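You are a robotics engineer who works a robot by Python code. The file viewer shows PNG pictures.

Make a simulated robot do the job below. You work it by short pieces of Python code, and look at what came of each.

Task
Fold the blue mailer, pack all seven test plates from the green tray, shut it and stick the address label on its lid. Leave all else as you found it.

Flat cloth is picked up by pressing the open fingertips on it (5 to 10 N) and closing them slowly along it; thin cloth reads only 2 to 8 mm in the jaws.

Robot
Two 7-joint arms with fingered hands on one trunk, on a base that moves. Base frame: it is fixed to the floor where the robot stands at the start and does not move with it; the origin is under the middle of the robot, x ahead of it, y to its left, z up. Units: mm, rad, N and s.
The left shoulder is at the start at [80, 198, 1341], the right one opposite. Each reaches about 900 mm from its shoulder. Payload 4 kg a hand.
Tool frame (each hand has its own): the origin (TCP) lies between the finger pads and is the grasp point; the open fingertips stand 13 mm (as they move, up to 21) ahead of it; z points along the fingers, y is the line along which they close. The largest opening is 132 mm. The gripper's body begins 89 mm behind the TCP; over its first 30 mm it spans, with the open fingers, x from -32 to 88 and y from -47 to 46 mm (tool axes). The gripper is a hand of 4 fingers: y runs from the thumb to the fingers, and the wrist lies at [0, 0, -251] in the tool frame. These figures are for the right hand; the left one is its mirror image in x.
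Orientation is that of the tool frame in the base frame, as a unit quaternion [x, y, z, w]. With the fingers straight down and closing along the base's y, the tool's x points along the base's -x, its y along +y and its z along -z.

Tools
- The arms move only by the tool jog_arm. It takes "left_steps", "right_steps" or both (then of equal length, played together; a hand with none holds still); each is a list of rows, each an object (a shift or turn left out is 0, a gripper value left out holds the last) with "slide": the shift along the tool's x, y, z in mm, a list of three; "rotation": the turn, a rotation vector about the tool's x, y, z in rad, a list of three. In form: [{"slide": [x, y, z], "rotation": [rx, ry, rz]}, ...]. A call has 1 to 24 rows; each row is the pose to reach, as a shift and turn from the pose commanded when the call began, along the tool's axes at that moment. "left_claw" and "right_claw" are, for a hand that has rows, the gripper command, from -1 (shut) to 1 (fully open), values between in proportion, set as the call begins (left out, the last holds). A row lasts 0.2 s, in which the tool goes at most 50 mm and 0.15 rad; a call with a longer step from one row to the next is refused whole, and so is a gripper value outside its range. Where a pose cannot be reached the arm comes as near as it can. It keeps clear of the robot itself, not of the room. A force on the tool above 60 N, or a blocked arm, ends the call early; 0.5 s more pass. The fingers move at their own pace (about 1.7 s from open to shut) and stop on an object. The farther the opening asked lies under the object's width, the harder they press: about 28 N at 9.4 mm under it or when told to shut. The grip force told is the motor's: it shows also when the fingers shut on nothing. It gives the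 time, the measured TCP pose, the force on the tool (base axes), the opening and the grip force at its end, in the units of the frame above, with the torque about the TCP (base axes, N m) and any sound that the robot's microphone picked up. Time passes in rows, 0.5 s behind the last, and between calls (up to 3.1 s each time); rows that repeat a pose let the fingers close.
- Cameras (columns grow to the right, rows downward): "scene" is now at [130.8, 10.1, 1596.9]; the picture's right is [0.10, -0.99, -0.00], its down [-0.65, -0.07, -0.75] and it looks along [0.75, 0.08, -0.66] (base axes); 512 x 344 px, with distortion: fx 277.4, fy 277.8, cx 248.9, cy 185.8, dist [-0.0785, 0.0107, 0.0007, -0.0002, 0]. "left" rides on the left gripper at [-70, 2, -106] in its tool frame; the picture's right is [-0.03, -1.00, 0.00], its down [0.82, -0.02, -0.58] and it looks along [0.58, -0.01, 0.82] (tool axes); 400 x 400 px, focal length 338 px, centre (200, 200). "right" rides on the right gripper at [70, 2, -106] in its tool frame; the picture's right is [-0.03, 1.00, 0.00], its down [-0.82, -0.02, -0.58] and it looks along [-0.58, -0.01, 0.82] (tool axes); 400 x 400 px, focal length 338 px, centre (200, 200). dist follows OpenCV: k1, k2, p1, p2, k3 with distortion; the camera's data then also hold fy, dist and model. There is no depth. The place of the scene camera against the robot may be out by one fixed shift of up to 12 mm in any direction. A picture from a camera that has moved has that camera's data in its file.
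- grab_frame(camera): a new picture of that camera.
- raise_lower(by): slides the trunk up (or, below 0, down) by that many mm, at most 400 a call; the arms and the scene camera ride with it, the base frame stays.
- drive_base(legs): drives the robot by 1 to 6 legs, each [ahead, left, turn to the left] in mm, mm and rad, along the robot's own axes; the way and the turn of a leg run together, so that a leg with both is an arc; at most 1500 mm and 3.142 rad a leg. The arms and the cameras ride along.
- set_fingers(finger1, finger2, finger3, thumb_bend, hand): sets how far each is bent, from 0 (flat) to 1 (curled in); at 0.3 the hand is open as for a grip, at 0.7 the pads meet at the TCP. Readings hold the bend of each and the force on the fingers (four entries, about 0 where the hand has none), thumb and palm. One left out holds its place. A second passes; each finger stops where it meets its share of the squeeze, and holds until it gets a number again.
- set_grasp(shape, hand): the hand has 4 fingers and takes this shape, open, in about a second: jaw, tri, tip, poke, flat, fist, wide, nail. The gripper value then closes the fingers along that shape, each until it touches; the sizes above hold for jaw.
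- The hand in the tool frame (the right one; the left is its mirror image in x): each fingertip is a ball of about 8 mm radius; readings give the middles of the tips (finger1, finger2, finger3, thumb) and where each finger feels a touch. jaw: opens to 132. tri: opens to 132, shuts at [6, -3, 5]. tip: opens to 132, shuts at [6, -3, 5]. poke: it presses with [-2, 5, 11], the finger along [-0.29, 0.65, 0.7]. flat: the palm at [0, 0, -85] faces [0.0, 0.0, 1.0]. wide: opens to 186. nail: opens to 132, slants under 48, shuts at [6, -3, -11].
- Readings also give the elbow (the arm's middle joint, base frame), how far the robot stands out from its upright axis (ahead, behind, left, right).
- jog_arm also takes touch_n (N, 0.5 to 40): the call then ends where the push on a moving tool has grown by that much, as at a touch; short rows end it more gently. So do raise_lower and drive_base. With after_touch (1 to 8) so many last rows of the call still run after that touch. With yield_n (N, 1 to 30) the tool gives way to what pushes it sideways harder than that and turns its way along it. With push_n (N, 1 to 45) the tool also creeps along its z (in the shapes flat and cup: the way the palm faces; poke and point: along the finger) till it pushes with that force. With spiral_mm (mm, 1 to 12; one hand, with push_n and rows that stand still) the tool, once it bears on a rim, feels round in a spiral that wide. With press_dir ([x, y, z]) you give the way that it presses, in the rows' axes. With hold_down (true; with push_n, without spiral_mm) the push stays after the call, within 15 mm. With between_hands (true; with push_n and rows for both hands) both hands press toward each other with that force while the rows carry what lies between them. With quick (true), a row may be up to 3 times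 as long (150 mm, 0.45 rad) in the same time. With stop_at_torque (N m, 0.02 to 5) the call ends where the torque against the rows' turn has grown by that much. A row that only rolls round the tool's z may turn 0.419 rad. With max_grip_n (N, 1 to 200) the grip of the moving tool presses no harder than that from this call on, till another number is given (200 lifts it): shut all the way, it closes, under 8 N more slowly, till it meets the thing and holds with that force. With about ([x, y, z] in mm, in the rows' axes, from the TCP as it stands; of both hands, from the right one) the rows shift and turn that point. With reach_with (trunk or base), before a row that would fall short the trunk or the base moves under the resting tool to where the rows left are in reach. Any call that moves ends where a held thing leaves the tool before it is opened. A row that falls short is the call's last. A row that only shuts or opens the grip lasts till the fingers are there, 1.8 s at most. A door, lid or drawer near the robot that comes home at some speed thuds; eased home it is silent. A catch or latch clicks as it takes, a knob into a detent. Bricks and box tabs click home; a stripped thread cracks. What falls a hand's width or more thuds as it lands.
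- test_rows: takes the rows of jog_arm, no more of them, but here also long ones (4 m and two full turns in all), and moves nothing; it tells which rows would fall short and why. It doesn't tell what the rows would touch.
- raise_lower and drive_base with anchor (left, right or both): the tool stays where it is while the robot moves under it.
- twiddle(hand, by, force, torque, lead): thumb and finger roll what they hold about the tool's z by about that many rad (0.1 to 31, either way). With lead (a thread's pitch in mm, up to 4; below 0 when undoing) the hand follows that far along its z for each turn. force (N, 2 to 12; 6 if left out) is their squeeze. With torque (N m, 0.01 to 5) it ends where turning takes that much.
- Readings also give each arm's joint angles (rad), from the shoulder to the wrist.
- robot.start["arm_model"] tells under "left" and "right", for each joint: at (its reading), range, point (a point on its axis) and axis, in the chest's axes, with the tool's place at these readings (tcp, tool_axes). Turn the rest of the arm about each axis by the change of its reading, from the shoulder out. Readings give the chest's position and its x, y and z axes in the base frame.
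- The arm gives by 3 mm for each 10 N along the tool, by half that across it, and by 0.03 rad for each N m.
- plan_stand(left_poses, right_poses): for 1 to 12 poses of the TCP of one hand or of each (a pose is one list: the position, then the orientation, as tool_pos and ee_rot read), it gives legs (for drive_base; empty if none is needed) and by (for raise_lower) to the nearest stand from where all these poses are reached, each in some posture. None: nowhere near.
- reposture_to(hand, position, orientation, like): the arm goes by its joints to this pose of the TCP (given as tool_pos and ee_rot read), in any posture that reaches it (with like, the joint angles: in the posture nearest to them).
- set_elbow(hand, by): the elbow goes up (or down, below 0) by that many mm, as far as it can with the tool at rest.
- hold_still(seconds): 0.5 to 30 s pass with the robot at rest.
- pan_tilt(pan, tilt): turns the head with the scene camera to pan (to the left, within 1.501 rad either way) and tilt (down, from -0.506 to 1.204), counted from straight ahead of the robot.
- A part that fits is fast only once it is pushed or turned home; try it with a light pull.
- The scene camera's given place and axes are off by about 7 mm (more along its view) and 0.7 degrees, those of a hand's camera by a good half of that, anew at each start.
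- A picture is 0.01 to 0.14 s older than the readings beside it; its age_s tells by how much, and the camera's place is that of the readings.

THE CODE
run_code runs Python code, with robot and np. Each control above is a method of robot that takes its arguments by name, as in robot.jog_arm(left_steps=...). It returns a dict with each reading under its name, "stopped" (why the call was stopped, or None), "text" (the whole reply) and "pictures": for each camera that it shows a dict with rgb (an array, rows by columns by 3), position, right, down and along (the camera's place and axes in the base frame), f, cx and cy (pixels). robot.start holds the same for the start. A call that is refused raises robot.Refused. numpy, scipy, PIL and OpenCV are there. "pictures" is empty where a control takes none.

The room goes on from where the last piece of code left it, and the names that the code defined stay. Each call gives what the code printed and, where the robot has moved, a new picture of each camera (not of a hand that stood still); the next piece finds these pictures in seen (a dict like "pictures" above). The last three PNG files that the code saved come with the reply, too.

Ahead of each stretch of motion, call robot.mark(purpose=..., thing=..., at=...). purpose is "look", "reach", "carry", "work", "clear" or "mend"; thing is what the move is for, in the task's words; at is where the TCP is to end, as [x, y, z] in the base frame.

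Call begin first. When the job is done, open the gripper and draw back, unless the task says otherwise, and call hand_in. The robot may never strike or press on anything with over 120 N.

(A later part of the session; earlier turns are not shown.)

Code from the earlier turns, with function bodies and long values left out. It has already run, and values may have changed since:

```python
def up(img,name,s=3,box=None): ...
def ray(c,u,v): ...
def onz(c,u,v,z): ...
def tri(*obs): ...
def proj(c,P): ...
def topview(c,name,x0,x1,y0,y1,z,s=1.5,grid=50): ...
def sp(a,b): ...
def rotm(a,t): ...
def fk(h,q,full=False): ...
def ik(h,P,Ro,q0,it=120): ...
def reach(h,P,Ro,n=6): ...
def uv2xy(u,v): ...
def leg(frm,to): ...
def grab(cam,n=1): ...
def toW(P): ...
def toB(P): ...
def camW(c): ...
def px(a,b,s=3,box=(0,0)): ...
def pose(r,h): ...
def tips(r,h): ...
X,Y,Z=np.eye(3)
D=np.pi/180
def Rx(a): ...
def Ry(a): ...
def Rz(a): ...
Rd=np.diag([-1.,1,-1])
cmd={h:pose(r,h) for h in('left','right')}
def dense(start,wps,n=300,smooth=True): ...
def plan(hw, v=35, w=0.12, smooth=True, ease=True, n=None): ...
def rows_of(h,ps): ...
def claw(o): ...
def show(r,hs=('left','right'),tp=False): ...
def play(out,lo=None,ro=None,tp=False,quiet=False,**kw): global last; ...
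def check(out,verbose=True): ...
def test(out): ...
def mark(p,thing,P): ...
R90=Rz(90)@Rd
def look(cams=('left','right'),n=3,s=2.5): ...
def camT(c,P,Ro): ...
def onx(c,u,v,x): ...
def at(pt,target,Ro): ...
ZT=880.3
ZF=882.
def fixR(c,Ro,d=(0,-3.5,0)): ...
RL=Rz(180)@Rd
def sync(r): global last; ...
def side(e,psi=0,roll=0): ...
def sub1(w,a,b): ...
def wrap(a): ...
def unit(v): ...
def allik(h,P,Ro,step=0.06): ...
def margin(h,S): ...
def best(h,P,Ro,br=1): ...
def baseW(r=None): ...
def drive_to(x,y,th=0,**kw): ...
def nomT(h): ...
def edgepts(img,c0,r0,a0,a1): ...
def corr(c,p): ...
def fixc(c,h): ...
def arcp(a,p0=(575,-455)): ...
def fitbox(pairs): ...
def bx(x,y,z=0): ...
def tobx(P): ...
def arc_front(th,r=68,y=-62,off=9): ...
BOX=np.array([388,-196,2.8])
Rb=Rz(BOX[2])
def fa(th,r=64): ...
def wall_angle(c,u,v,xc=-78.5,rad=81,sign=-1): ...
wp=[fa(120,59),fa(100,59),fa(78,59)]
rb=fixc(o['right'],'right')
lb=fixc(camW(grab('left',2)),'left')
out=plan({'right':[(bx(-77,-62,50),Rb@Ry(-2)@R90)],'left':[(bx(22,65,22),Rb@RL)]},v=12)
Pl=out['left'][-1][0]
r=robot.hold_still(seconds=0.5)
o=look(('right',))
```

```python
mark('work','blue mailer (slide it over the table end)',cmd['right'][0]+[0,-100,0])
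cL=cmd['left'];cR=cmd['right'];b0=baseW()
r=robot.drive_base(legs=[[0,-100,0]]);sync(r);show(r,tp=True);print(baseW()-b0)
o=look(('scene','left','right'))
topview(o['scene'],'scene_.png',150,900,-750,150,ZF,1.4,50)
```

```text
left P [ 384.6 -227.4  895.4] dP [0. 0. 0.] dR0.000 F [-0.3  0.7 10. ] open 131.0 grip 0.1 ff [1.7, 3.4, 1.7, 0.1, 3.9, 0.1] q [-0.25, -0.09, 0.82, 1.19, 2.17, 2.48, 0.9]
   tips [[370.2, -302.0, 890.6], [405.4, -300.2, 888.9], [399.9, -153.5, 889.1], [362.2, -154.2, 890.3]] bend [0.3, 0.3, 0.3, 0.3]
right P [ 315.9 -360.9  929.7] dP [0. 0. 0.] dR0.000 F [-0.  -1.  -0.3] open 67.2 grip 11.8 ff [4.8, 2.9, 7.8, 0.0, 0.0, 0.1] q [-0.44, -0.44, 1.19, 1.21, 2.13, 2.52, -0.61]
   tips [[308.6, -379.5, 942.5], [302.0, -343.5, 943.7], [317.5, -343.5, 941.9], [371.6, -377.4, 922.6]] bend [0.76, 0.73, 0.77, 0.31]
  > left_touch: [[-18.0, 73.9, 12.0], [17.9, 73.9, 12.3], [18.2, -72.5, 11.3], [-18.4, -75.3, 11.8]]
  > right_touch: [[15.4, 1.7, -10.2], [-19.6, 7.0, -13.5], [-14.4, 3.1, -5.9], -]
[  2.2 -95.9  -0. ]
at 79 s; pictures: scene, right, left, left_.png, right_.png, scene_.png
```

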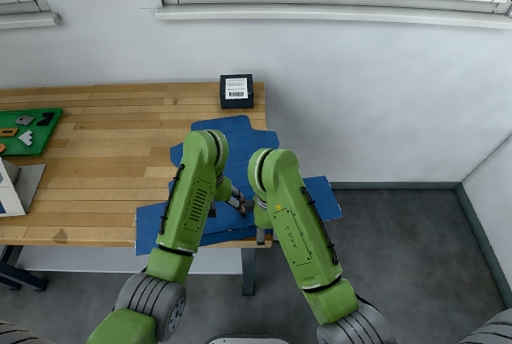

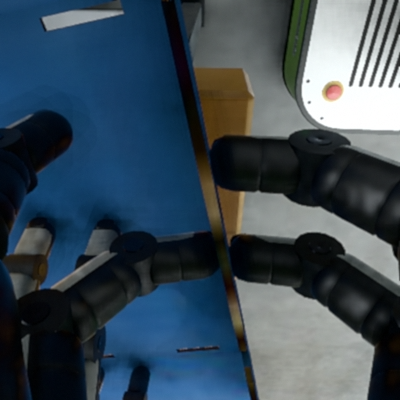

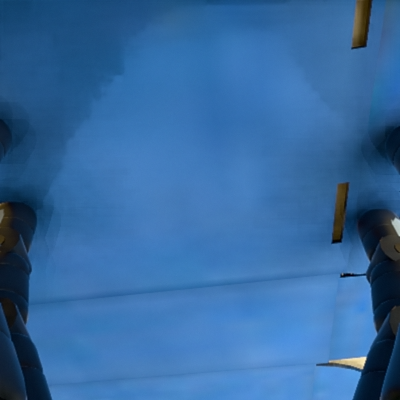

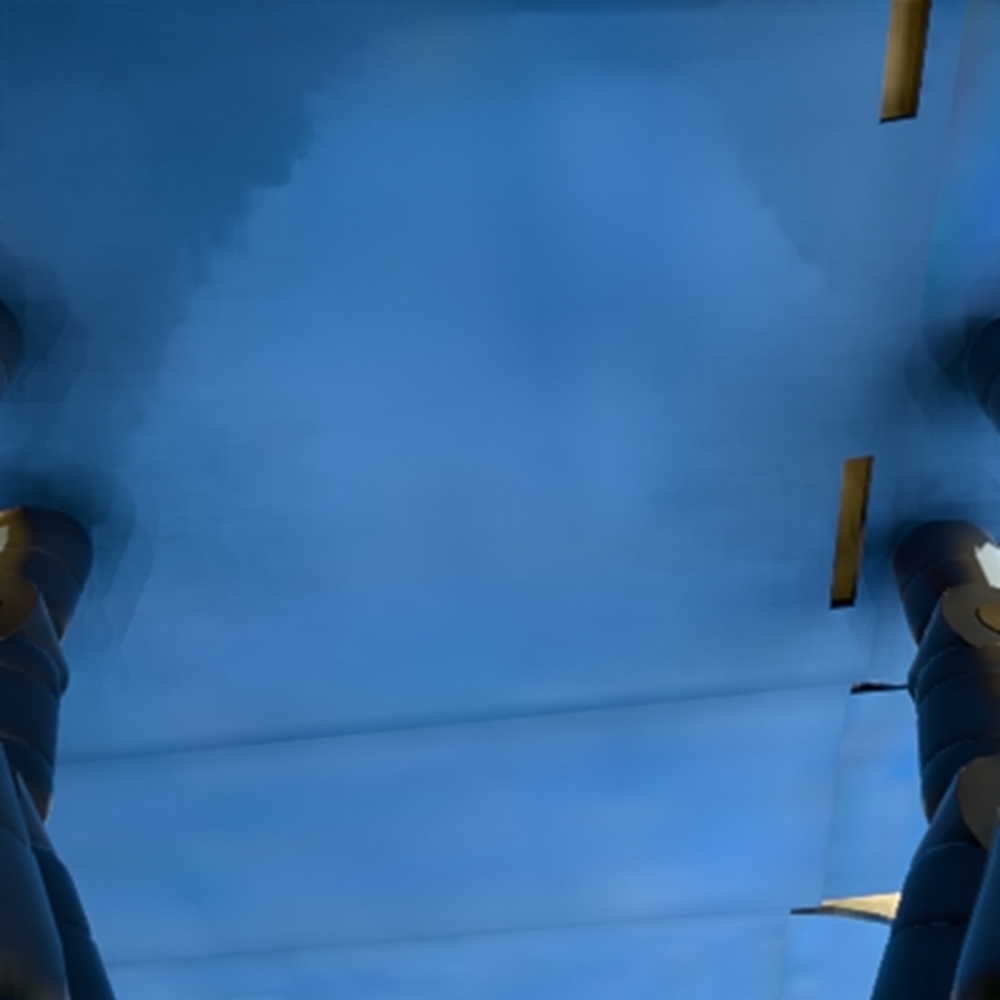

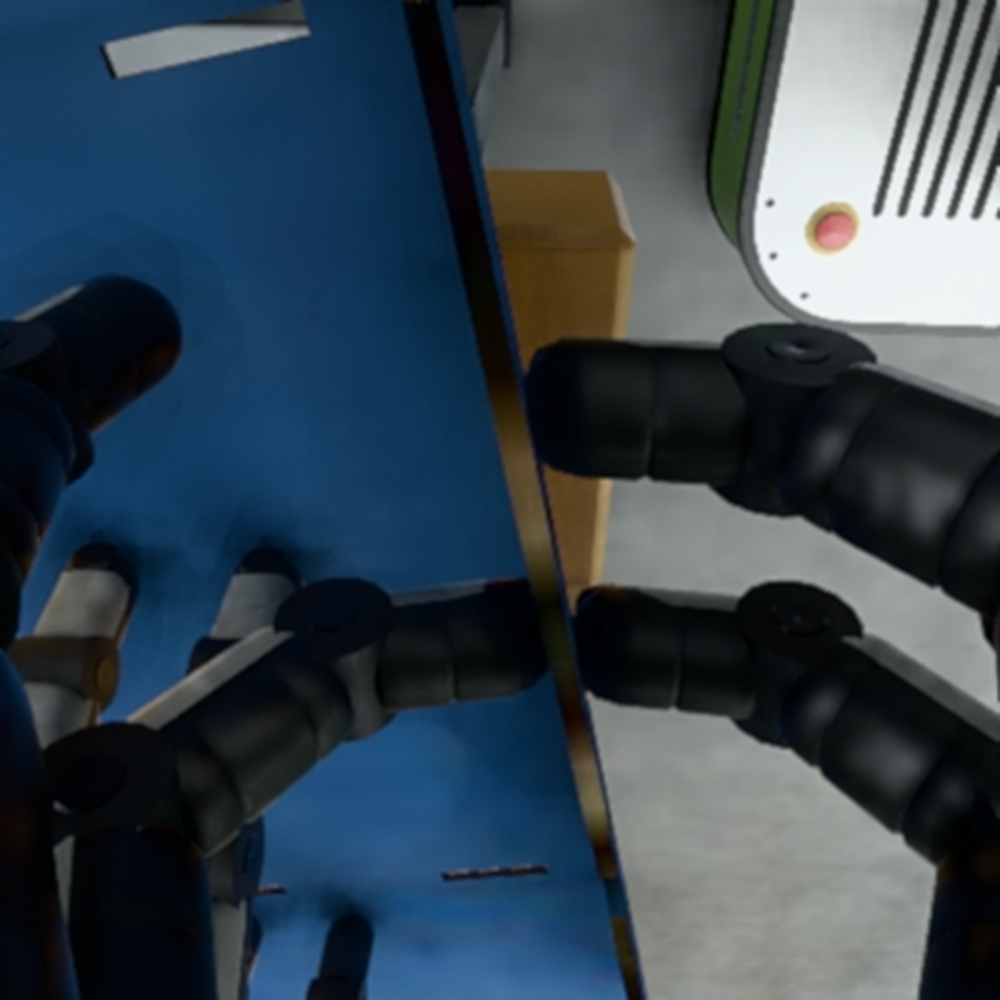

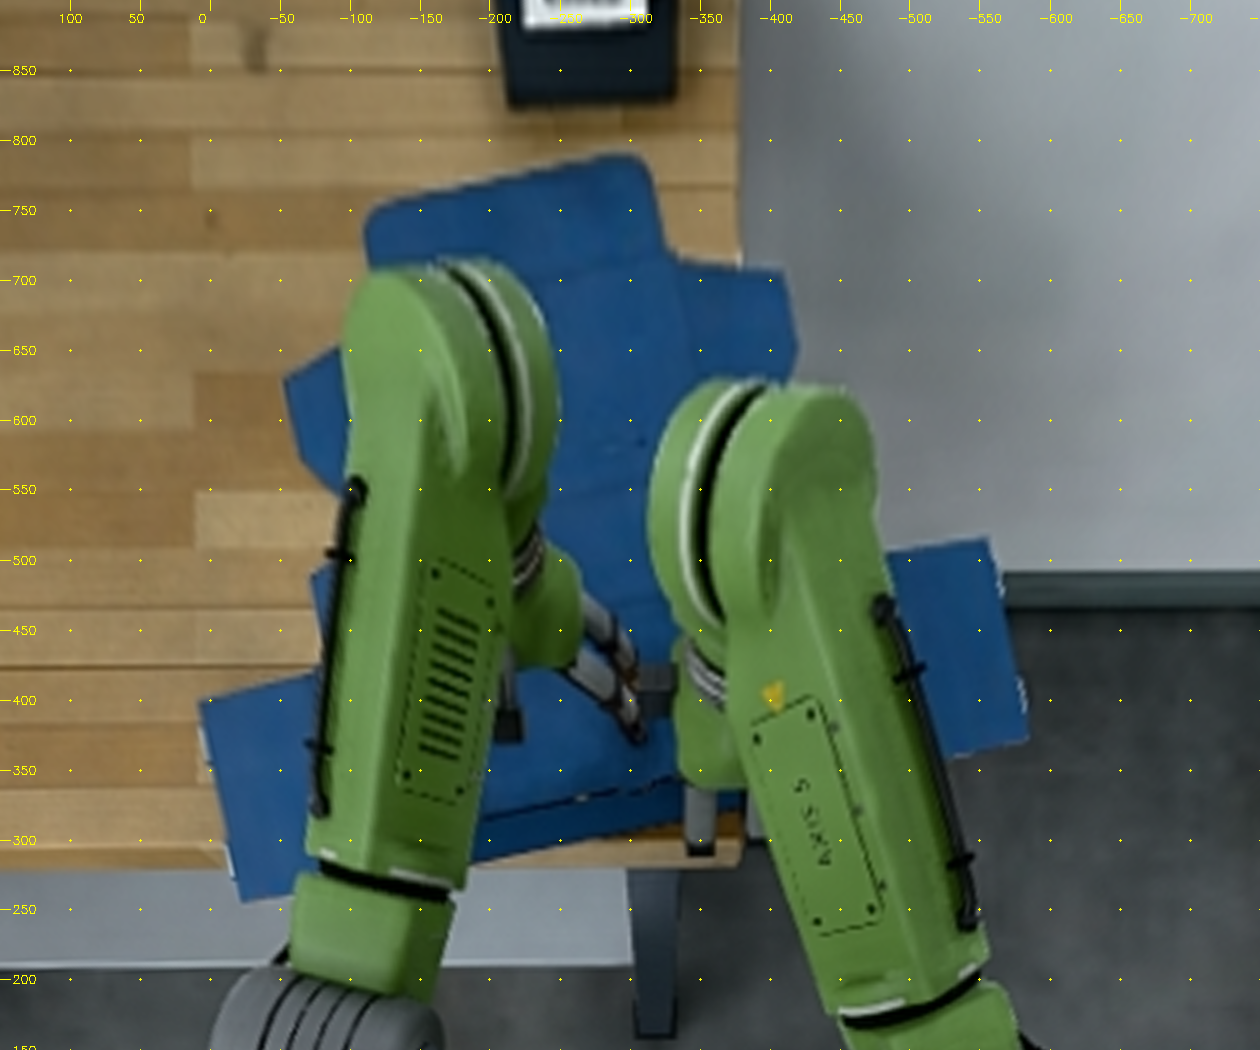

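```python
mark('clear','front wall of the blue mailer',cmd['right'][0])
r=robot.set_grasp(shape='wide',hand='right');last=r;show(r,tp=True);print(r['right_fingertips'])
o=look(('left','right'))
```

```text
left P [ 385.2 -226.4  895.7] dP [0.5 1.  0.3] dR0.003 F [1.6 0.7 2.1] open 131.5 grip 0.1 ff [0.1, 0.6, 0.3, 0.0, 1.6, 0.0] q [-0.25, -0.09, 0.82, 1.19, 2.17, 2.49, 0.89]
   tips [[370.8, -301.0, 890.6], [406.7, -299.8, 891.0], [398.9, -151.5, 890.8], [362.5, -154.0, 889.7]] bend [0.3, 0.3, 0.3, 0.3]
right P [ 315.8 -360.7  929.5] dP [-0.1  0.2 -0.2] dR0.003 F [0.1 0.3 0.5] open 179.2 grip 0.1 ff [0.0, 0.0, 0.1, 0.1, 0.1, 0.0] q [-0.44, -0.44, 1.2, 1.22, 2.13, 2.52, -0.61]
   tips [[220.3, -382.7, 932.6], [215.7, -347.5, 936.1], [412.3, -338.5, 941.9], [415.4, -375.4, 944.3]] bend [0.09, 0.06, 0.08, 0.0]
  > left_touch: [-, [18.3, 73.6, 13.2], [17.9, -74.6, 13.0], [-18.7, -73.0, 12.9]]
[[17.6, 96.3, -6.5], [-17.8, 99.1, -10.0], [-17.7, -97.8, -8.9], [19.3, -99.3, -11.4]]
at 80 s; pictures: scene, right, left_.png, right_.png
```

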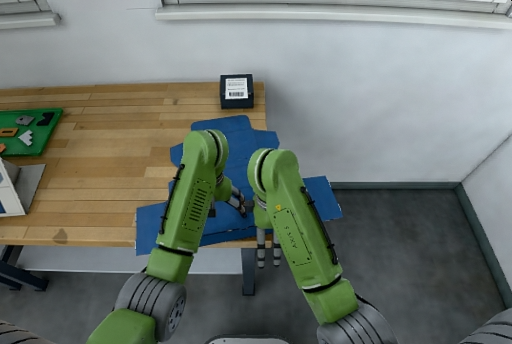

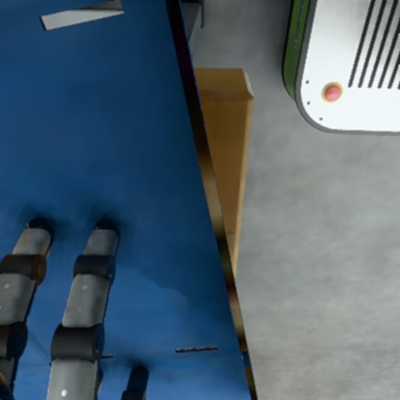

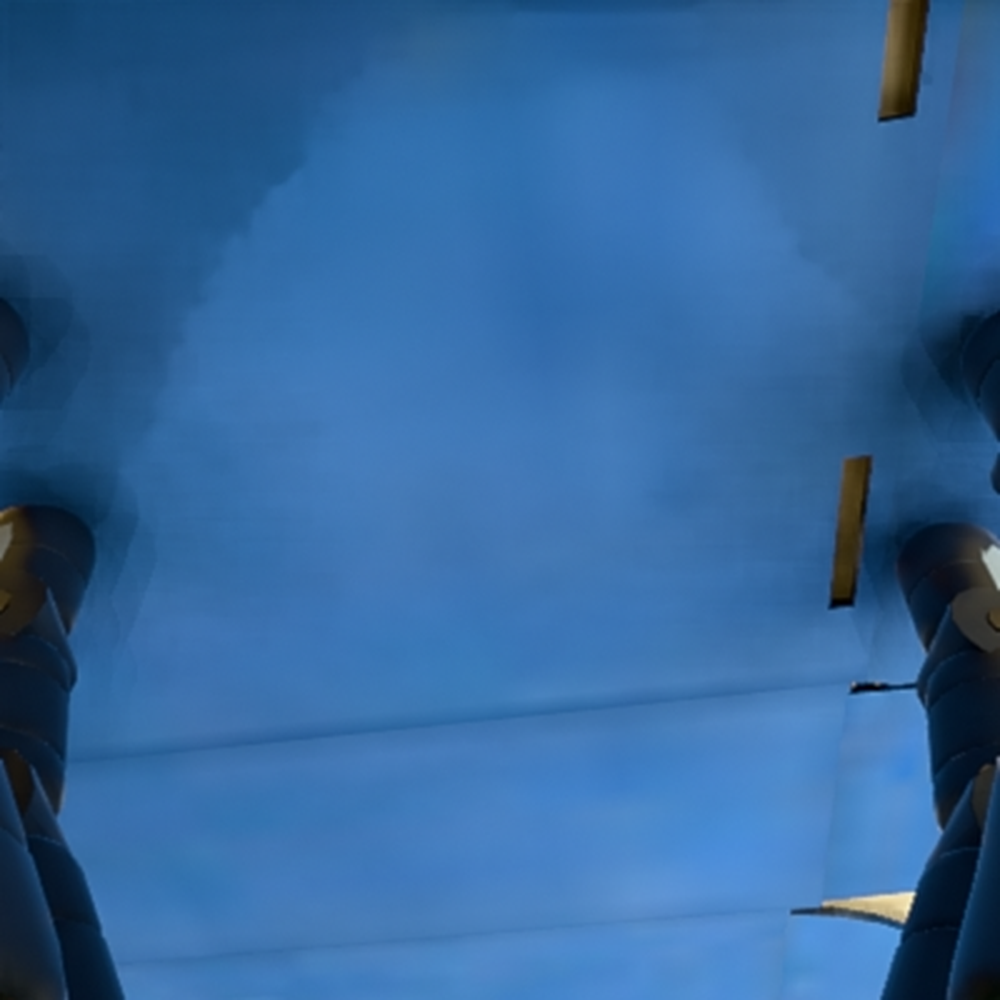

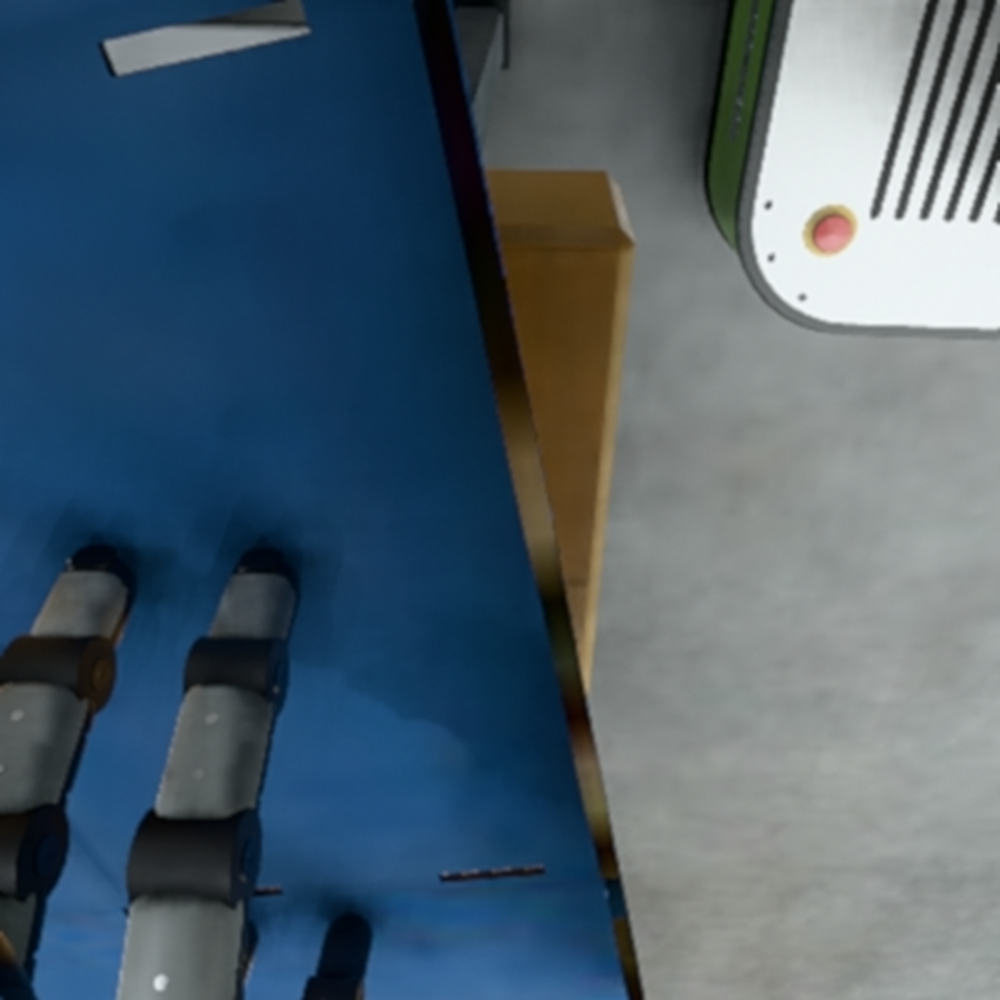

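```python
lb=fixc(o['left'],'left');rb=fixc(o['right'],'right')
def Q(c,a,b,z=ZF): return onz(c,*px(a,b,2.5),z)
pr=[((-25.5,111.6),Q(lb,878,122)),((-25.5,115.4),Q(lb,916,117)),((25.5,111.6),Q(lb,843,459)),((58,111.6),Q(lb,828,609)),((58,115.4),Q(lb,853,606)),
((-25.5,-111.6),Q(rb,115,77)),((-58,-111.6),Q(rb,311,33)),((-25.5,-115.4),Q(rb,99,42)),((-58,113.5),Q(rb,544,870)),((-25.5,113.5),Q(rb,440,878))]
print([b[:2] for a,b in pr])
BOX=fitbox(pr);Rb=Rz(BOX[2])
print('back crease',tobx(Q(lb,80,760)),tobx(Q(lb,840,686)),'lid crease',tobx(Q(lb,120,962)),tobx(Q(lb,792,912)),'front wall',wall_angle(rb,*px(445,50,2.5)),wall_angle(rb,*px(590,780,2.5)))
print('table corner',Q(rb,632,247,ZT),Q(rb,500,247,ZT),tobx(Q(rb,632,247,ZT)))
FT=[18,99,-10]
def fork(x,y,z,lam,fw=0,yaw=0,pt=FT): return at(pt,bx(x,y,z),Rb@Rz(yaw)@Ry(-fw)@Rx(lam)@Rd)
def backarc(th,r,off=9):
    t=th*D;return 80+r*np.cos(t)+off*np.sin(t),1+r*np.sin(t)-off*np.cos(t)
cp=toW(last['chest position']);print(cp)
for fw in(0,10,20):
  for lam in(20,26,32):
    s=''
    for P,Ro in[fork(130,-140,-14,lam,fw),fork(90,-108,62,lam,fw),fork(48,-108,55,lam,fw)]:
        q=best('right',P-cp,Ro);s+='  ---  ' if q is None else ' %.2f(J5 %.2f)'%(margin('right',q[None])[0],q[4])
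    print(fw,lam,s)
```

```text
[array([ 334.6, -183.5]), array([ 333.7, -179. ]), array([ 383.5, -173.1]), array([ 414.9, -166.3]), array([ 413.9, -162. ]), array([ 384.2, -401.5]), array([ 351.7, -408.5]), array([ 385.6, -406.5]), array([ 304.3, -184.9]), array([ 336.2, -178.3])]
box [ 384.1 -286.4] 12.59 deg res [0.5 0.5 1.6 2.  1.9 0.9 0.5 2.2 3.7 3.4]
back crease [ 74.3 -39.1   1.7] [ 77.  114.3   1.7] lid crease [153.  -64.    1.7] [157.7 108.6   1.7] front wall [(np.float64(83.8), np.float64(-113.2)), (np.float64(-96.6), np.float64(-98.1))] [(np.float64(84.7), np.float64(-28.9)), (np.float64(-99.5), np.float64(181.7))]
table corner [ 298.  -376.   880.3] [ 321.5 -375.3  880.3] [-103.6  -68.6    0. ]
[-102.9 -322.1 1345.5]
0 20   ---   0.14(J5 2.72) 0.27(J5 2.60)
0 26   ---    ---   0.09(J5 2.78)
0 32   ---    ---    ---  
10 20   ---   0.06(J5 2.80) 0.11(J5 2.75)
10 26   ---    ---    ---  
10 32   ---    ---    ---  
20 20   ---    ---    ---  
20 26   ---    ---    ---  
20 32   ---    ---    ---
at 80 s; pictures: none, as the robot has not moved
```

```python
BOX=np.array([383,-286.5,12.3]);Rb=Rz(BOX[2])
KP={'A0':fork(130,-150,-14,27),'A2':fork(138,-110,13,27),'A45':fork(128,-110,38,25),'A90':fork(89,-108,63,20),'A128':fork(49,-108,56,15),
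'B0':fork(90,-170,55,15),'B1':fork(-5,-100,55,15),'C0':fork(-130,-175,55,15),'C1':fork(-35,-100,55,15),
'D0':fork(-18,-262,-14,25),'D45':fork(-18,-200,100,25),'D90':fork(-18,-100,130,20),'D150':fork(-18,-60,80,10),'D180':(bx(0,-116,30),Rb@Rd)}
LP={'pin':(bx(0,62,14),Rb@RL),'rock':at([-18,0,5],bx(-18,62,10),Rb@Ry(-10)@RL)}
def mg(h,P,Ro,b,zc):
    Rc=Rz(b[2]);S=allik(h,Rc.T@(P-[b[0],b[1],zc]),Rc.T@Ro,0.08);S=S[S[:,5]>0] if len(S) else S
    return margin(h,S).max() if len(S) else -1
res=[]
for bxx in(-60,-20,20):
  for byy in(-330,-400,-470):
    for th in(0,12):
      for zc in(1300,1345,1390):
        b=(bxx,byy,th)
        m={k:mg('right',*v,b,zc) for k,v in KP.items()};m.update({k:mg('left',*v,b,zc) for k,v in LP.items()})
        res.append((sum(v<0 for v in m.values()),-min([v for v in m.values() if v>=0]),b,zc,[k for k,v in m.items() if v<0.05]))
res.sort(key=lambda a:a[:2])
for a in res[:14]: print(a)
```

```text
(np.int64(0), np.float64(-0.054371311049591364), (20, -330, 12), 1345, [])
(np.int64(0), np.float64(-0.030752711190258797), (20, -470, 12), 1300, ['A0'])
(np.int64(0), np.float64(-0.002869843270970396), (-20, -330, 0), 1300, ['A0', 'A2', 'D90'])
(np.int64(1), np.float64(-0.07256591681971303), (-20, -330, 12), 1345, ['A0'])
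(np.int64(1), np.float64(-0.062080555504899326), (20, -400, 12), 1345, ['A0'])
(np.int64(1), np.float64(-0.049186247290791574), (20, -330, 0), 1345, ['A0', 'A2'])
(np.int64(1), np.float64(-0.032004106847175695), (20, -330, 0), 1300, ['C0', 'D45', 'D90'])
(np.int64(1), np.float64(-0.025556669128899312), (-60, -330, 12), 1300, ['A0', 'C0', 'D90'])
(np.int64(1), np.float64(-0.018428702038624234), (20, -400, 0), 1300, ['A0', 'A2', 'D90'])
(np.int64(1), np.float64(-0.011905382363769146), (20, -330, 12), 1390, ['A0', 'A2'])
(np.int64(1), np.float64(-0.0006048837631706938), (-60, -400, 12), 1300, ['A0', 'A2'])
(np.int64(2), np.float64(-0.13832102068758045), (-20, -470, 12), 1300, ['A0', 'A2'])
(np.int64(2), np.float64(-0.09282169043071287), (-20, -400, 12), 1345, ['A0', 'A2'])
(np.int64(2), np.float64(-0.09244511769124442), (20, -470, 12), 1345, ['A0', 'A2'])
at 80 s; pictures: none, as the robot has not moved
```

```python
sync(last)
b0=baseW();b1=np.array([8,-332,12*D])
def ride(P,Ro,frm,to):
    Rr=rotm(Z,to[2]-frm[2]);return Rr@(P-[frm[0],frm[1],0])+[to[0],to[1],0],Rr@Ro
hov=fork(128,-232,30,24)
pre=ride(*hov,b1,b0);print(tobx(pre[0]),tobx(pre[0]+pre[1]@FT))
P0,R0=cmd['right'];PL,RL0=cmd['left']
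wpR=[(P0+[0,-8,48],R0),(bx(-75,-215,112),Rz(55)@Rd),(pre[0]+[0,0,45],pre[1])]
wpL=[(PL+[0,0,9],RL0),(bx(5,61,24),Rz(9)@RL),(bx(0,62,22),Rb@RL)]
out=plan({'right':wpR,'left':wpL},v=32);check(out);t=test(out)
```

```text
[ -45.5 -383.   -19.4] [ -45.1 -294.8   30. ]
right 17 rows, worst ik 0.0 q end [0.52, 0.35, 0.49, 0.96, 2.45, 2.63, 0.09]
left 17 rows, worst ik 0.1 q end [-0.25, -0.15, 0.84, 1.25, 2.12, 2.55, 1.02]
every row is in reach
left fingertips at the last pose, as now bent (base frame): [[484.0, 251.0, 896.0], [500.0, 218.0, 896.0], [633.0, 282.0, 896.0], [616.0, 315.0, 895.0]]
right fingertips at the last pose, as now bent (base frame): [[216.0, 152.0, 953.0], [227.0, 117.0, 957.0], [53.0, 75.0, 876.0], [41.0, 110.0, 878.0]]
at 80 s; pictures: scene
```

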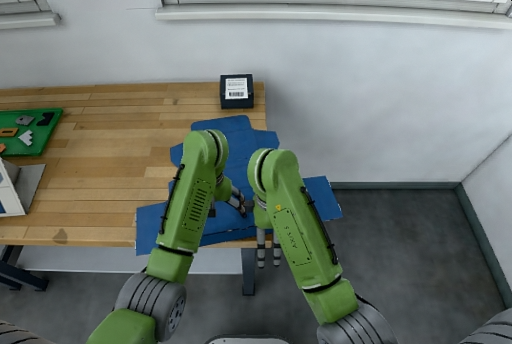

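```python
mark('reach','back wall of the blue mailer',hov[0])
r=play(out,tp=True)
r=drive_to(*b1,anchor='left');show(r,tp=True)
for h in('left','right'): print(h,tobx(cmd[h][0]))
o=look(('scene','left','right'))
```

```text
right P [ 419.7 -671.4  907.1] dP [-0.4 -1.   1.2] dR0.004 F [-0.6 -0.6  0.3] open 184.2 grip 0.1 ff [0.0, 0.0, 0.0, 0.1, 0.0, 0.0] q [0.52, 0.26, 0.74, 0.72, 2.56, 2.46, 0.18]
   tips [[401.5, -585.1, 957.6], [437.5, -583.6, 960.0], [437.7, -768.9, 877.0], [401.3, -768.4, 879.3]] bend [0.04, 0.02, 0.03, 0.0]
left P [ 368.8 -227.9  901. ] dP [-1.  -2.  -1.3] dR0.005 F [-0.4  0.4  0.3] open 131.0 grip 0.1 ff [0.0, 0.0, 0.0, 0.0, 0.1, 0.0] q [-0.26, -0.12, 0.77, 1.3, 2.12, 2.55, 1.02]
   tips [[367.0, -303.9, 895.9], [402.2, -296.7, 896.3], [369.9, -151.8, 896.1], [334.0, -160.4, 896.6]] bend [0.3, 0.3, 0.3, 0.3]
  > left joints allow a turn about the tool's z of: [4.363, -2.269]
  > right joints allow a turn about the tool's z of: [2.967, -3.316]
base [4.985, -333.548, 0.211] None
left P [ 369.  -226.3  902.5] dP [0. 0. 0.] dR0.000 F [-0.1  0.1  0. ] open 131.0 grip 0.1 ff [0.0, 0.0, 0.0, 0.1, 0.0, 0.0] q [-0.52, -0.38, 0.86, 1.51, 2.06, 2.62, 1.01]
   tips [[367.7, -302.3, 897.2], [402.9, -294.9, 897.7], [369.7, -150.2, 897.8], [333.8, -159.1, 898.1]] bend [0.3, 0.3, 0.3, 0.3]
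right P [ 593.6 -565.   908.6] dP [0. 0. 0.] dR0.000 F [ 0.2 -0.3 -0.2] open 184.2 grip 0.0 ff [0.0, 0.1, 0.0, 0.0, 0.0, 0.0] q [0.52, 0.26, 0.74, 0.72, 2.56, 2.46, 0.18]
   tips [[557.5, -484.1, 958.7], [592.4, -475.1, 961.2], [631.6, -656.7, 878.9], [595.9, -663.7, 881.2]] bend [0.04, 0.02, 0.03, 0.0]
left [-0.8 61.8 22.2]
right [ 146.4 -316.9   28.3]
at 87 s; pictures: scene, right, left, scene_.png, left_.png, right_.png
```

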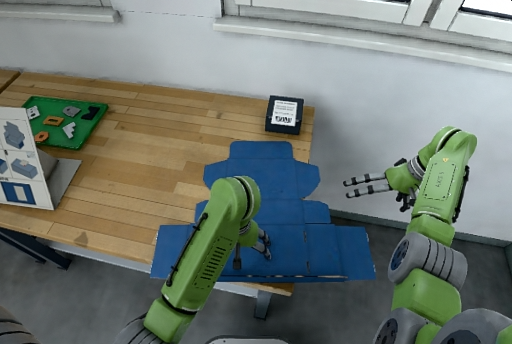

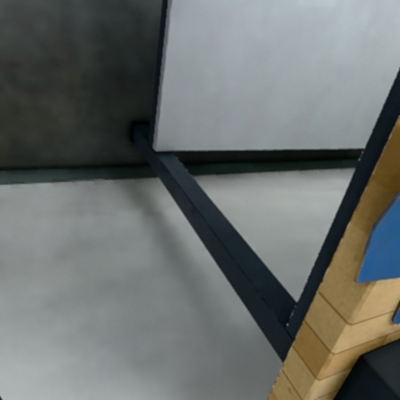

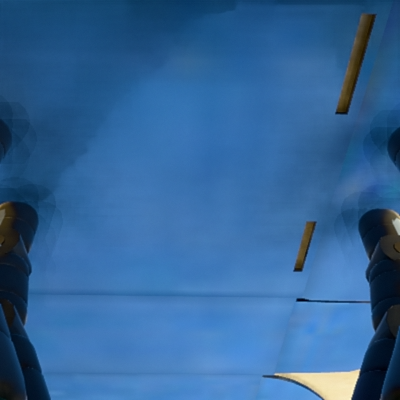

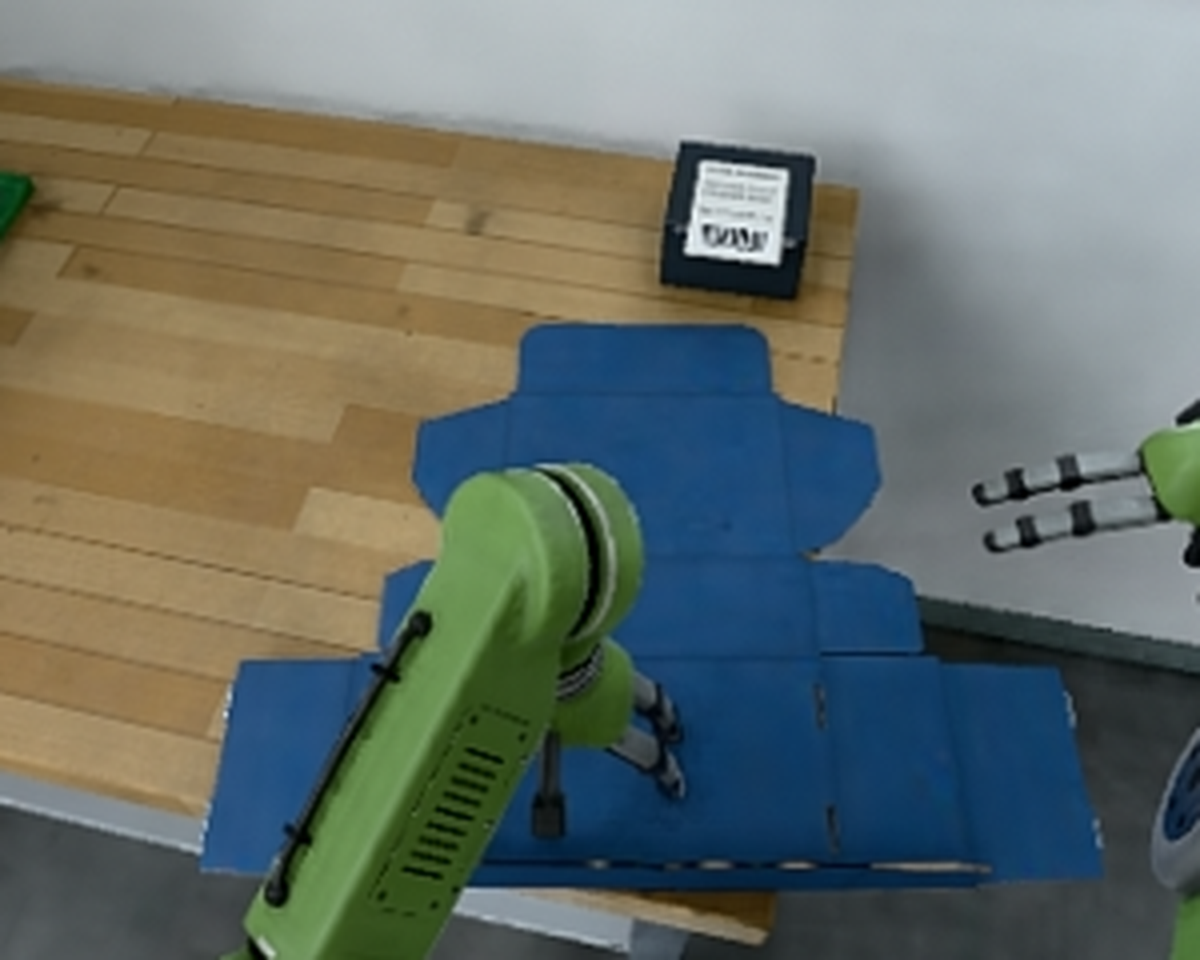

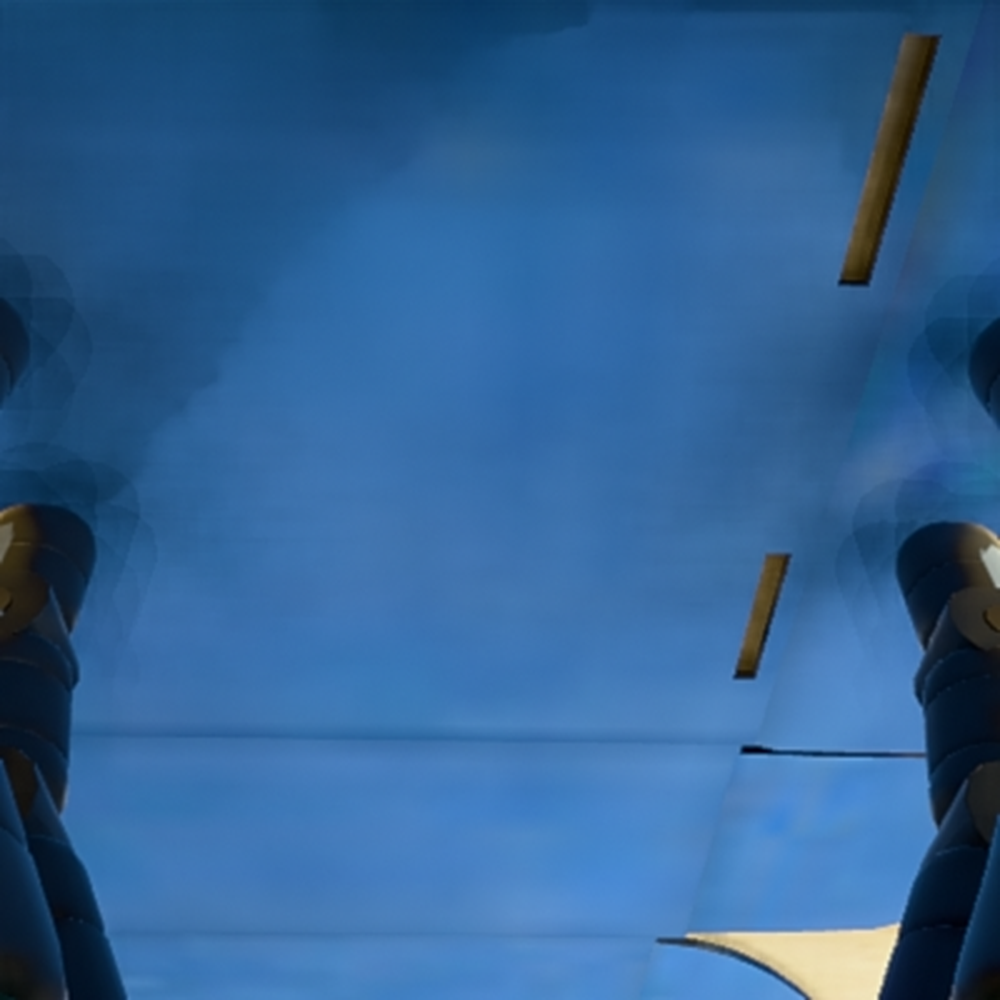

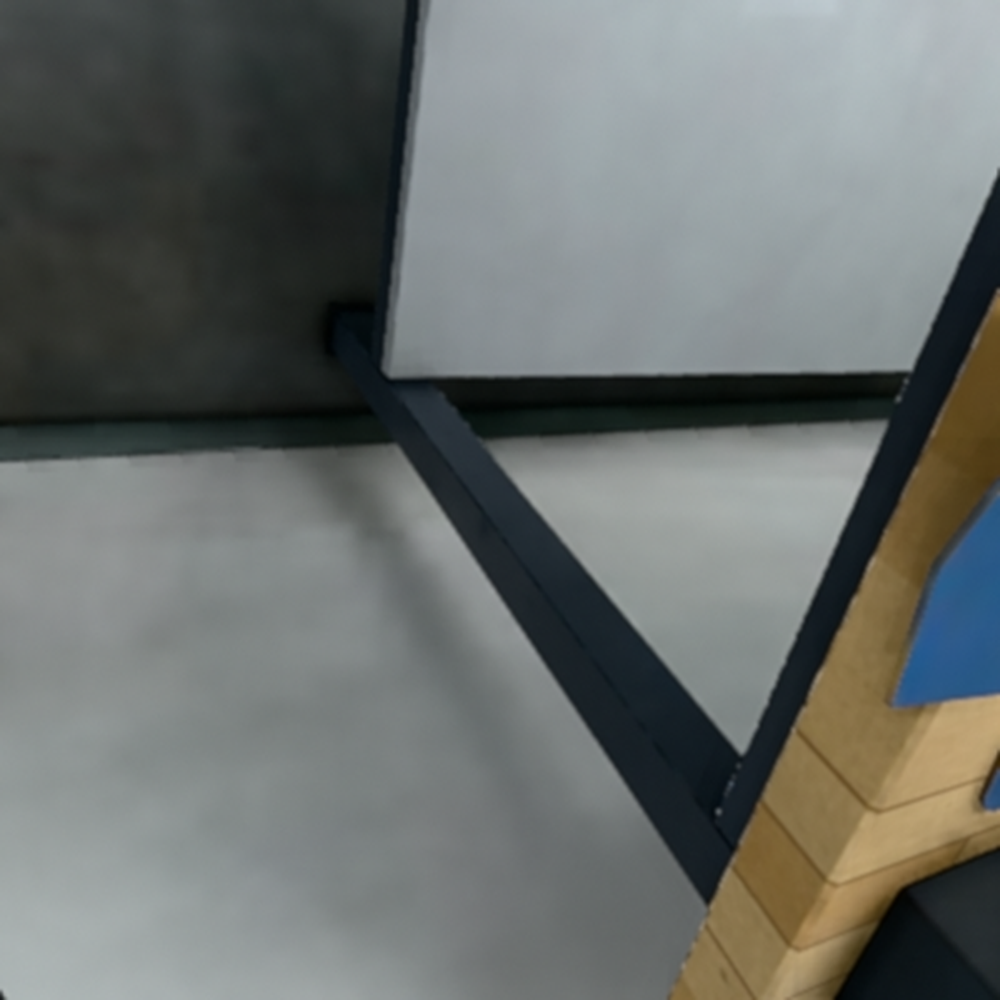

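```python
lb=fixc(o['left'],'left')
pr=[((-58,111.6),Q(lb,904,34)),((-58,115.4),Q(lb,941,36)),((-25.5,111.6),Q(lb,838,285)),((-25.5,115.4),Q(lb,869,286)),((25.5,111.6),Q(lb,767,553)),((58,111.6),Q(lb,733,679)),((58,115.4),Q(lb,754,679))]
print(fitbox(pr),BOX,[tobx(b) for a,b in pr][::3],tobx(Q(lb,100,733)),tobx(Q(lb,720,741)))
FT=last['right_fingertips'][0];print(last['right_fingertips'])
wpR=[fork(127,-222,20,25,0,-6),fork(126,-205,-12,26,0,-10),fork(125,-165,-15,26,0,-12)]
out=plan({'right':wpR,'left':[(bx(-3,62,21),None),(bx(-5,62,19),None),(bx(-6,62,17),None)]},v=22);check(out)
o2={'right':out['right']+[fork(125,-126,-14,26,0,-12)]+[fork(backarc(t,r_)[0],y,backarc(t,r_)[1],l,0,yw) for t,r_,y,l,yw in[(20,50,-128,26,-12),(45,56,-118,25,-8),(70,60,-110,22,-3),(90,62,-108,19,0),(110,63,-108,15,0),(130,63,-108,12,0)]]}
check(o2);t=test(o2)
```

```text
box [ 383.5 -287. ] 12.16 deg res [0.5 0.4 0.3 0.5 0.3 0.3 0.3]
[ 383.5 -287.    12.2] [ 383.  -286.5   12.3] [array([-57.5, 110.7,   1.7]), array([-24.8, 115.4,   1.7]), array([ 58.8, 115. ,   1.7])] [ 77.7 -22.2   1.7] [ 78.3 111.4   1.7]
[[17.9, 99.5, -11.0], [-18.1, 101.7, -12.8], [-17.5, -101.4, -12.1], [18.9, -99.8, -13.8]]
right 8 rows, worst ik 0.2 q end [0.46, 0.13, 0.4, 1.1, 2.84, 2.15, 0.63]
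left 8 rows, worst ik 0.0 q end [-0.53, -0.39, 0.84, 1.53, 2.07, 2.61, 1.03]
right 15 rows, worst ik 0.2 q end [0.25, -0.21, 0.71, 1.49, 2.15, 2.77, 0.21]
every row is in reach
right fingertips at the last pose, as now bent (base frame): [[427.0, 151.0, 936.0], [444.0, 119.0, 938.0], [265.0, 33.0, 895.0], [250.0, 66.0, 897.0]]
at 87 s; pictures: scene
```

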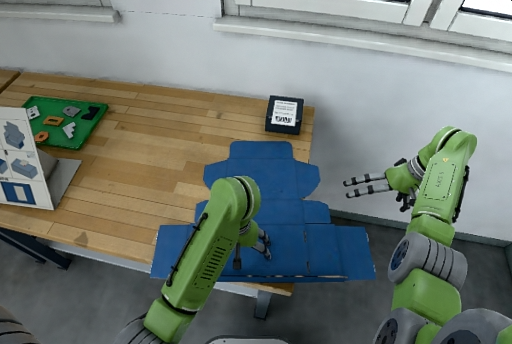

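```python
wpR=[fork(128,-222,20,25,0,-6),fork(127,-205,-11,26,0,-10),fork(126,-160,-12.5,26,0,-12)]
out=plan({'right':wpR,'left':[(bx(-3,62,21),None),(bx(-5,62,19),None),(bx(-6,62,17),None)]},v=22)
mark('reach','back wall of the blue mailer',wpR[-1][0])
r=play(out,tp=True)
mark('work','floor of the blue mailer (hold it down)',bx(-6,62,14))
r=play({'left':[cmd['left']]*4},push_n=32,hold_down=True)
cmd['right']=pose(r,'right')
mark('reach','back wall of the blue mailer',fork(125,-126,-12.5,26,0,-12)[0])
out=plan({'right':[fork(125,-124,-12.5,26,0,-12)]},v=5,ease=False)
r=play(out,touch_n=4,tp=True)
def tb(h): return np.array([tobx(t) for t in tips(last,h)]).round(1).tolist()
print(tb('right'))
o=look(('scene',))
```

```text
right P [ 559.7 -500.5  813.8] dP [ 1.1 -0.  -1.6] dR0.006 F [-0.5  0.3 -1.3] open 185.2 grip 0.2 ff [0.2, 0.0, 0.0, 0.0, 0.0, 0.0] q [0.45, 0.07, 0.55, 1.0, 2.86, 2.12, 0.65]
   tips [[541.1, -414.0, 870.3], [577.4, -414.4, 869.5], [577.9, -597.0, 780.5], [541.5, -596.5, 782.9]] bend [0.01, 0.02, 0.03, 0.0]
left P [ 364.2 -227.8  897. ] dP [ 0.2 -0.6 -0.3] dR0.000 F [ 0.7 -0.9 -0.4] open 131.0 grip 0.0 ff [0.0, 0.1, 0.0, 0.1, 0.0, 0.0] q [-0.53, -0.39, 0.85, 1.52, 2.06, 2.62, 1.02]
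   tips [[362.9, -303.7, 891.7], [398.0, -296.4, 892.2], [364.8, -151.6, 892.3], [329.0, -160.5, 892.6]] bend [0.3, 0.3, 0.3, 0.3]
  > left joints allow a turn about the tool's z of: [4.363, -2.094]
  > right joints allow a turn about the tool's z of: [2.269, -3.665]
left P [ 365.9 -229.6  894.2] dP [0. 0. 0.] dR0.000 F [-5.6  3.6 32.6] open 132.0 grip 0.1 ff [12.8, 3.3, 4.1, 0.0, 12.5, 0.0] q [-0.52, -0.37, 0.82, 1.53, 2.08, 2.6, 1.04]
  > left_touch: [[-19.0, 77.0, 11.4], [17.7, 72.9, 11.6], [18.5, -76.6, 12.1], [-18.3, -79.6, 11.2]]
  > left joints allow a turn about the tool's z of: [4.363, -2.094]
STOPPED: stopped in row 8 (right hand): the force on the tool changed by as much as was asked; the commanded pose now lies on the row's line, as far along as the tool got
right P [ 551.7 -470.5  816.6] dP [0. 0. 0.] dR0.000 F [-0.2 -0.6 -0.6] open 184.2 grip 0.1 ff [0.7, 0.8, 0.0, 0.1, 0.1, 0.0] q [0.38, 0.03, 0.53, 1.08, 2.86, 2.13, 0.71]
   tips [[533.8, -386.0, 870.8], [569.4, -384.8, 872.9], [569.8, -566.7, 782.7], [533.4, -566.2, 785.0]] bend [0.04, 0.02, 0.03, 0.0]
  > left_touch: [[-19.2, 78.3, 11.3], [17.6, 76.0, 10.8], [18.6, -75.2, 10.7], [-19.0, -77.9, 10.9]]
  > right_touch: [[18.8, 80.4, -57.3], [-14.9, 111.5, -9.7], -, -]
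  > right joints allow a turn about the tool's z of: [2.269, -3.665]
  > stopped in row 8 (right hand): the force on the tool changed by as much as was asked; the commanded pose now lies on the row's line, as far along as the tool got
[[126.2, -129.4, -9.5], [161.2, -135.7, -7.4], [122.8, -313.6, -97.6], [87.3, -305.4, -95.3]]
at 93 s; pictures: scene, right, left, scene_.png
```

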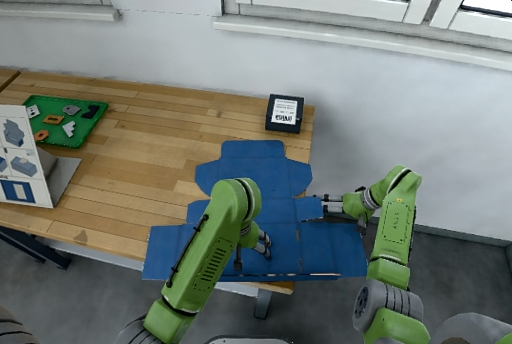

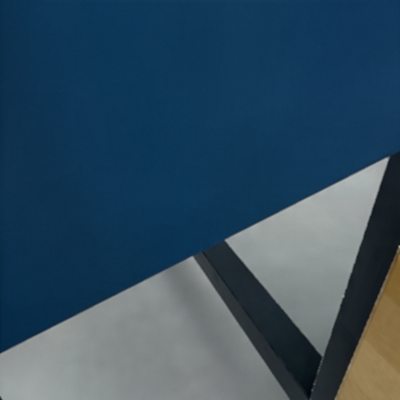

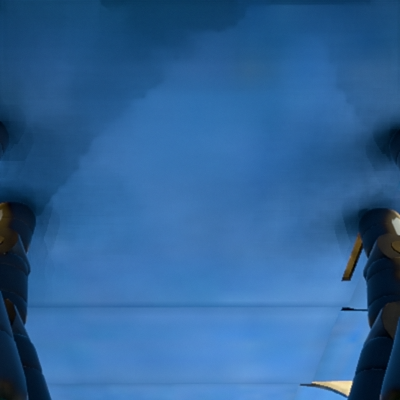

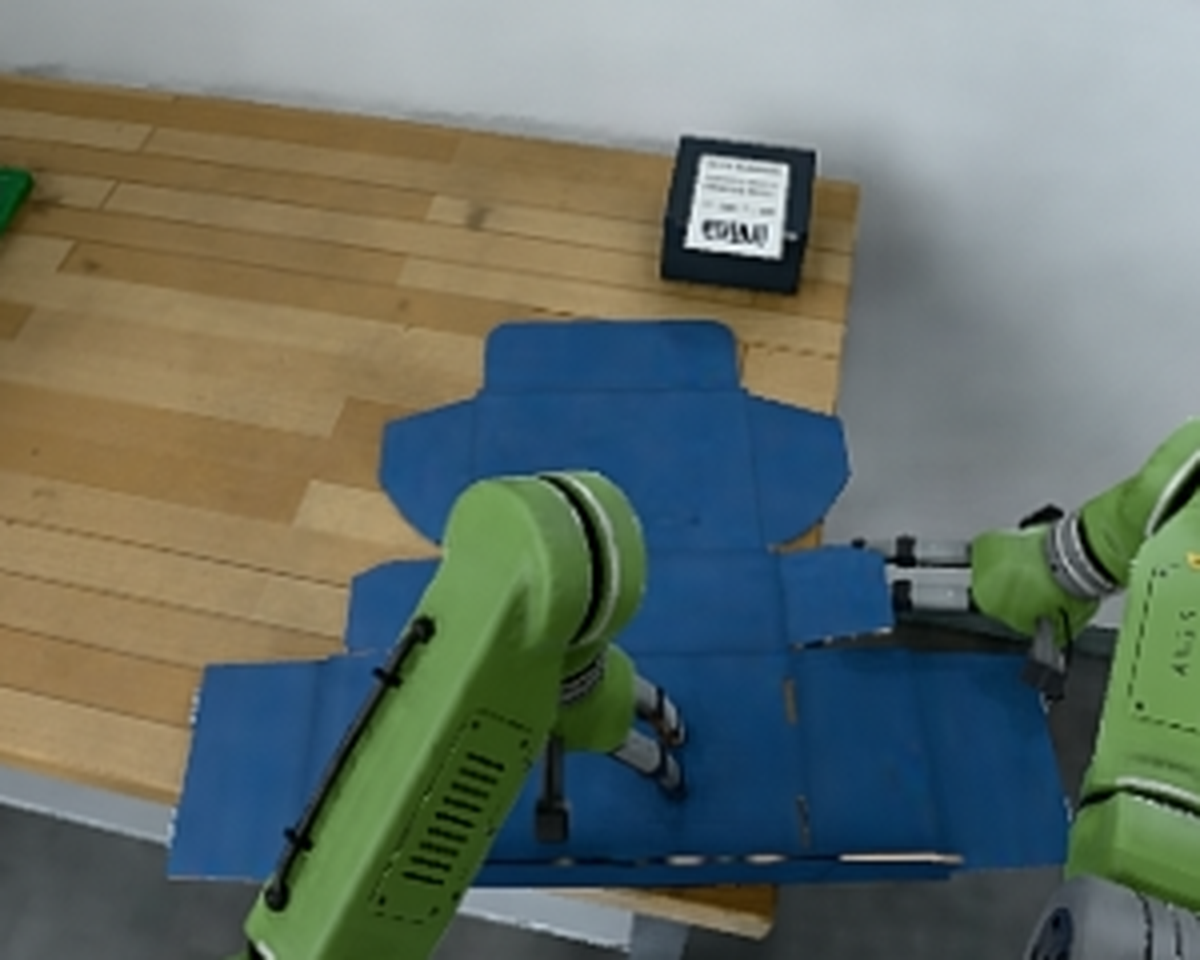

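```python
o=look(('left','scene'));lb=fixc(o['left'],'left')
topview(o['scene'],'scene_.png',150,900,-750,150,ZF,1.4,50)
print([tobx(Q(lb,a,b)) for a,b in[(857,700),(876,702),(853,773),(100,760),(830,765),(750,960)]],tobx(pose(last,'left')[0]))
```

```text
[array([ 52.4, 133.6,   1.7]), array([ 52.9, 137.6,   1.7]), array([ 75.3, 139.1,   1.7]), array([ 73.3, -19.6,   1.7]), array([ 72.7, 133.4,   1.7]), array([155.4, 132.9,   1.7])] [-4.7 61.5 13.7]
at 93 s; pictures: left_.png, scene_.png
```

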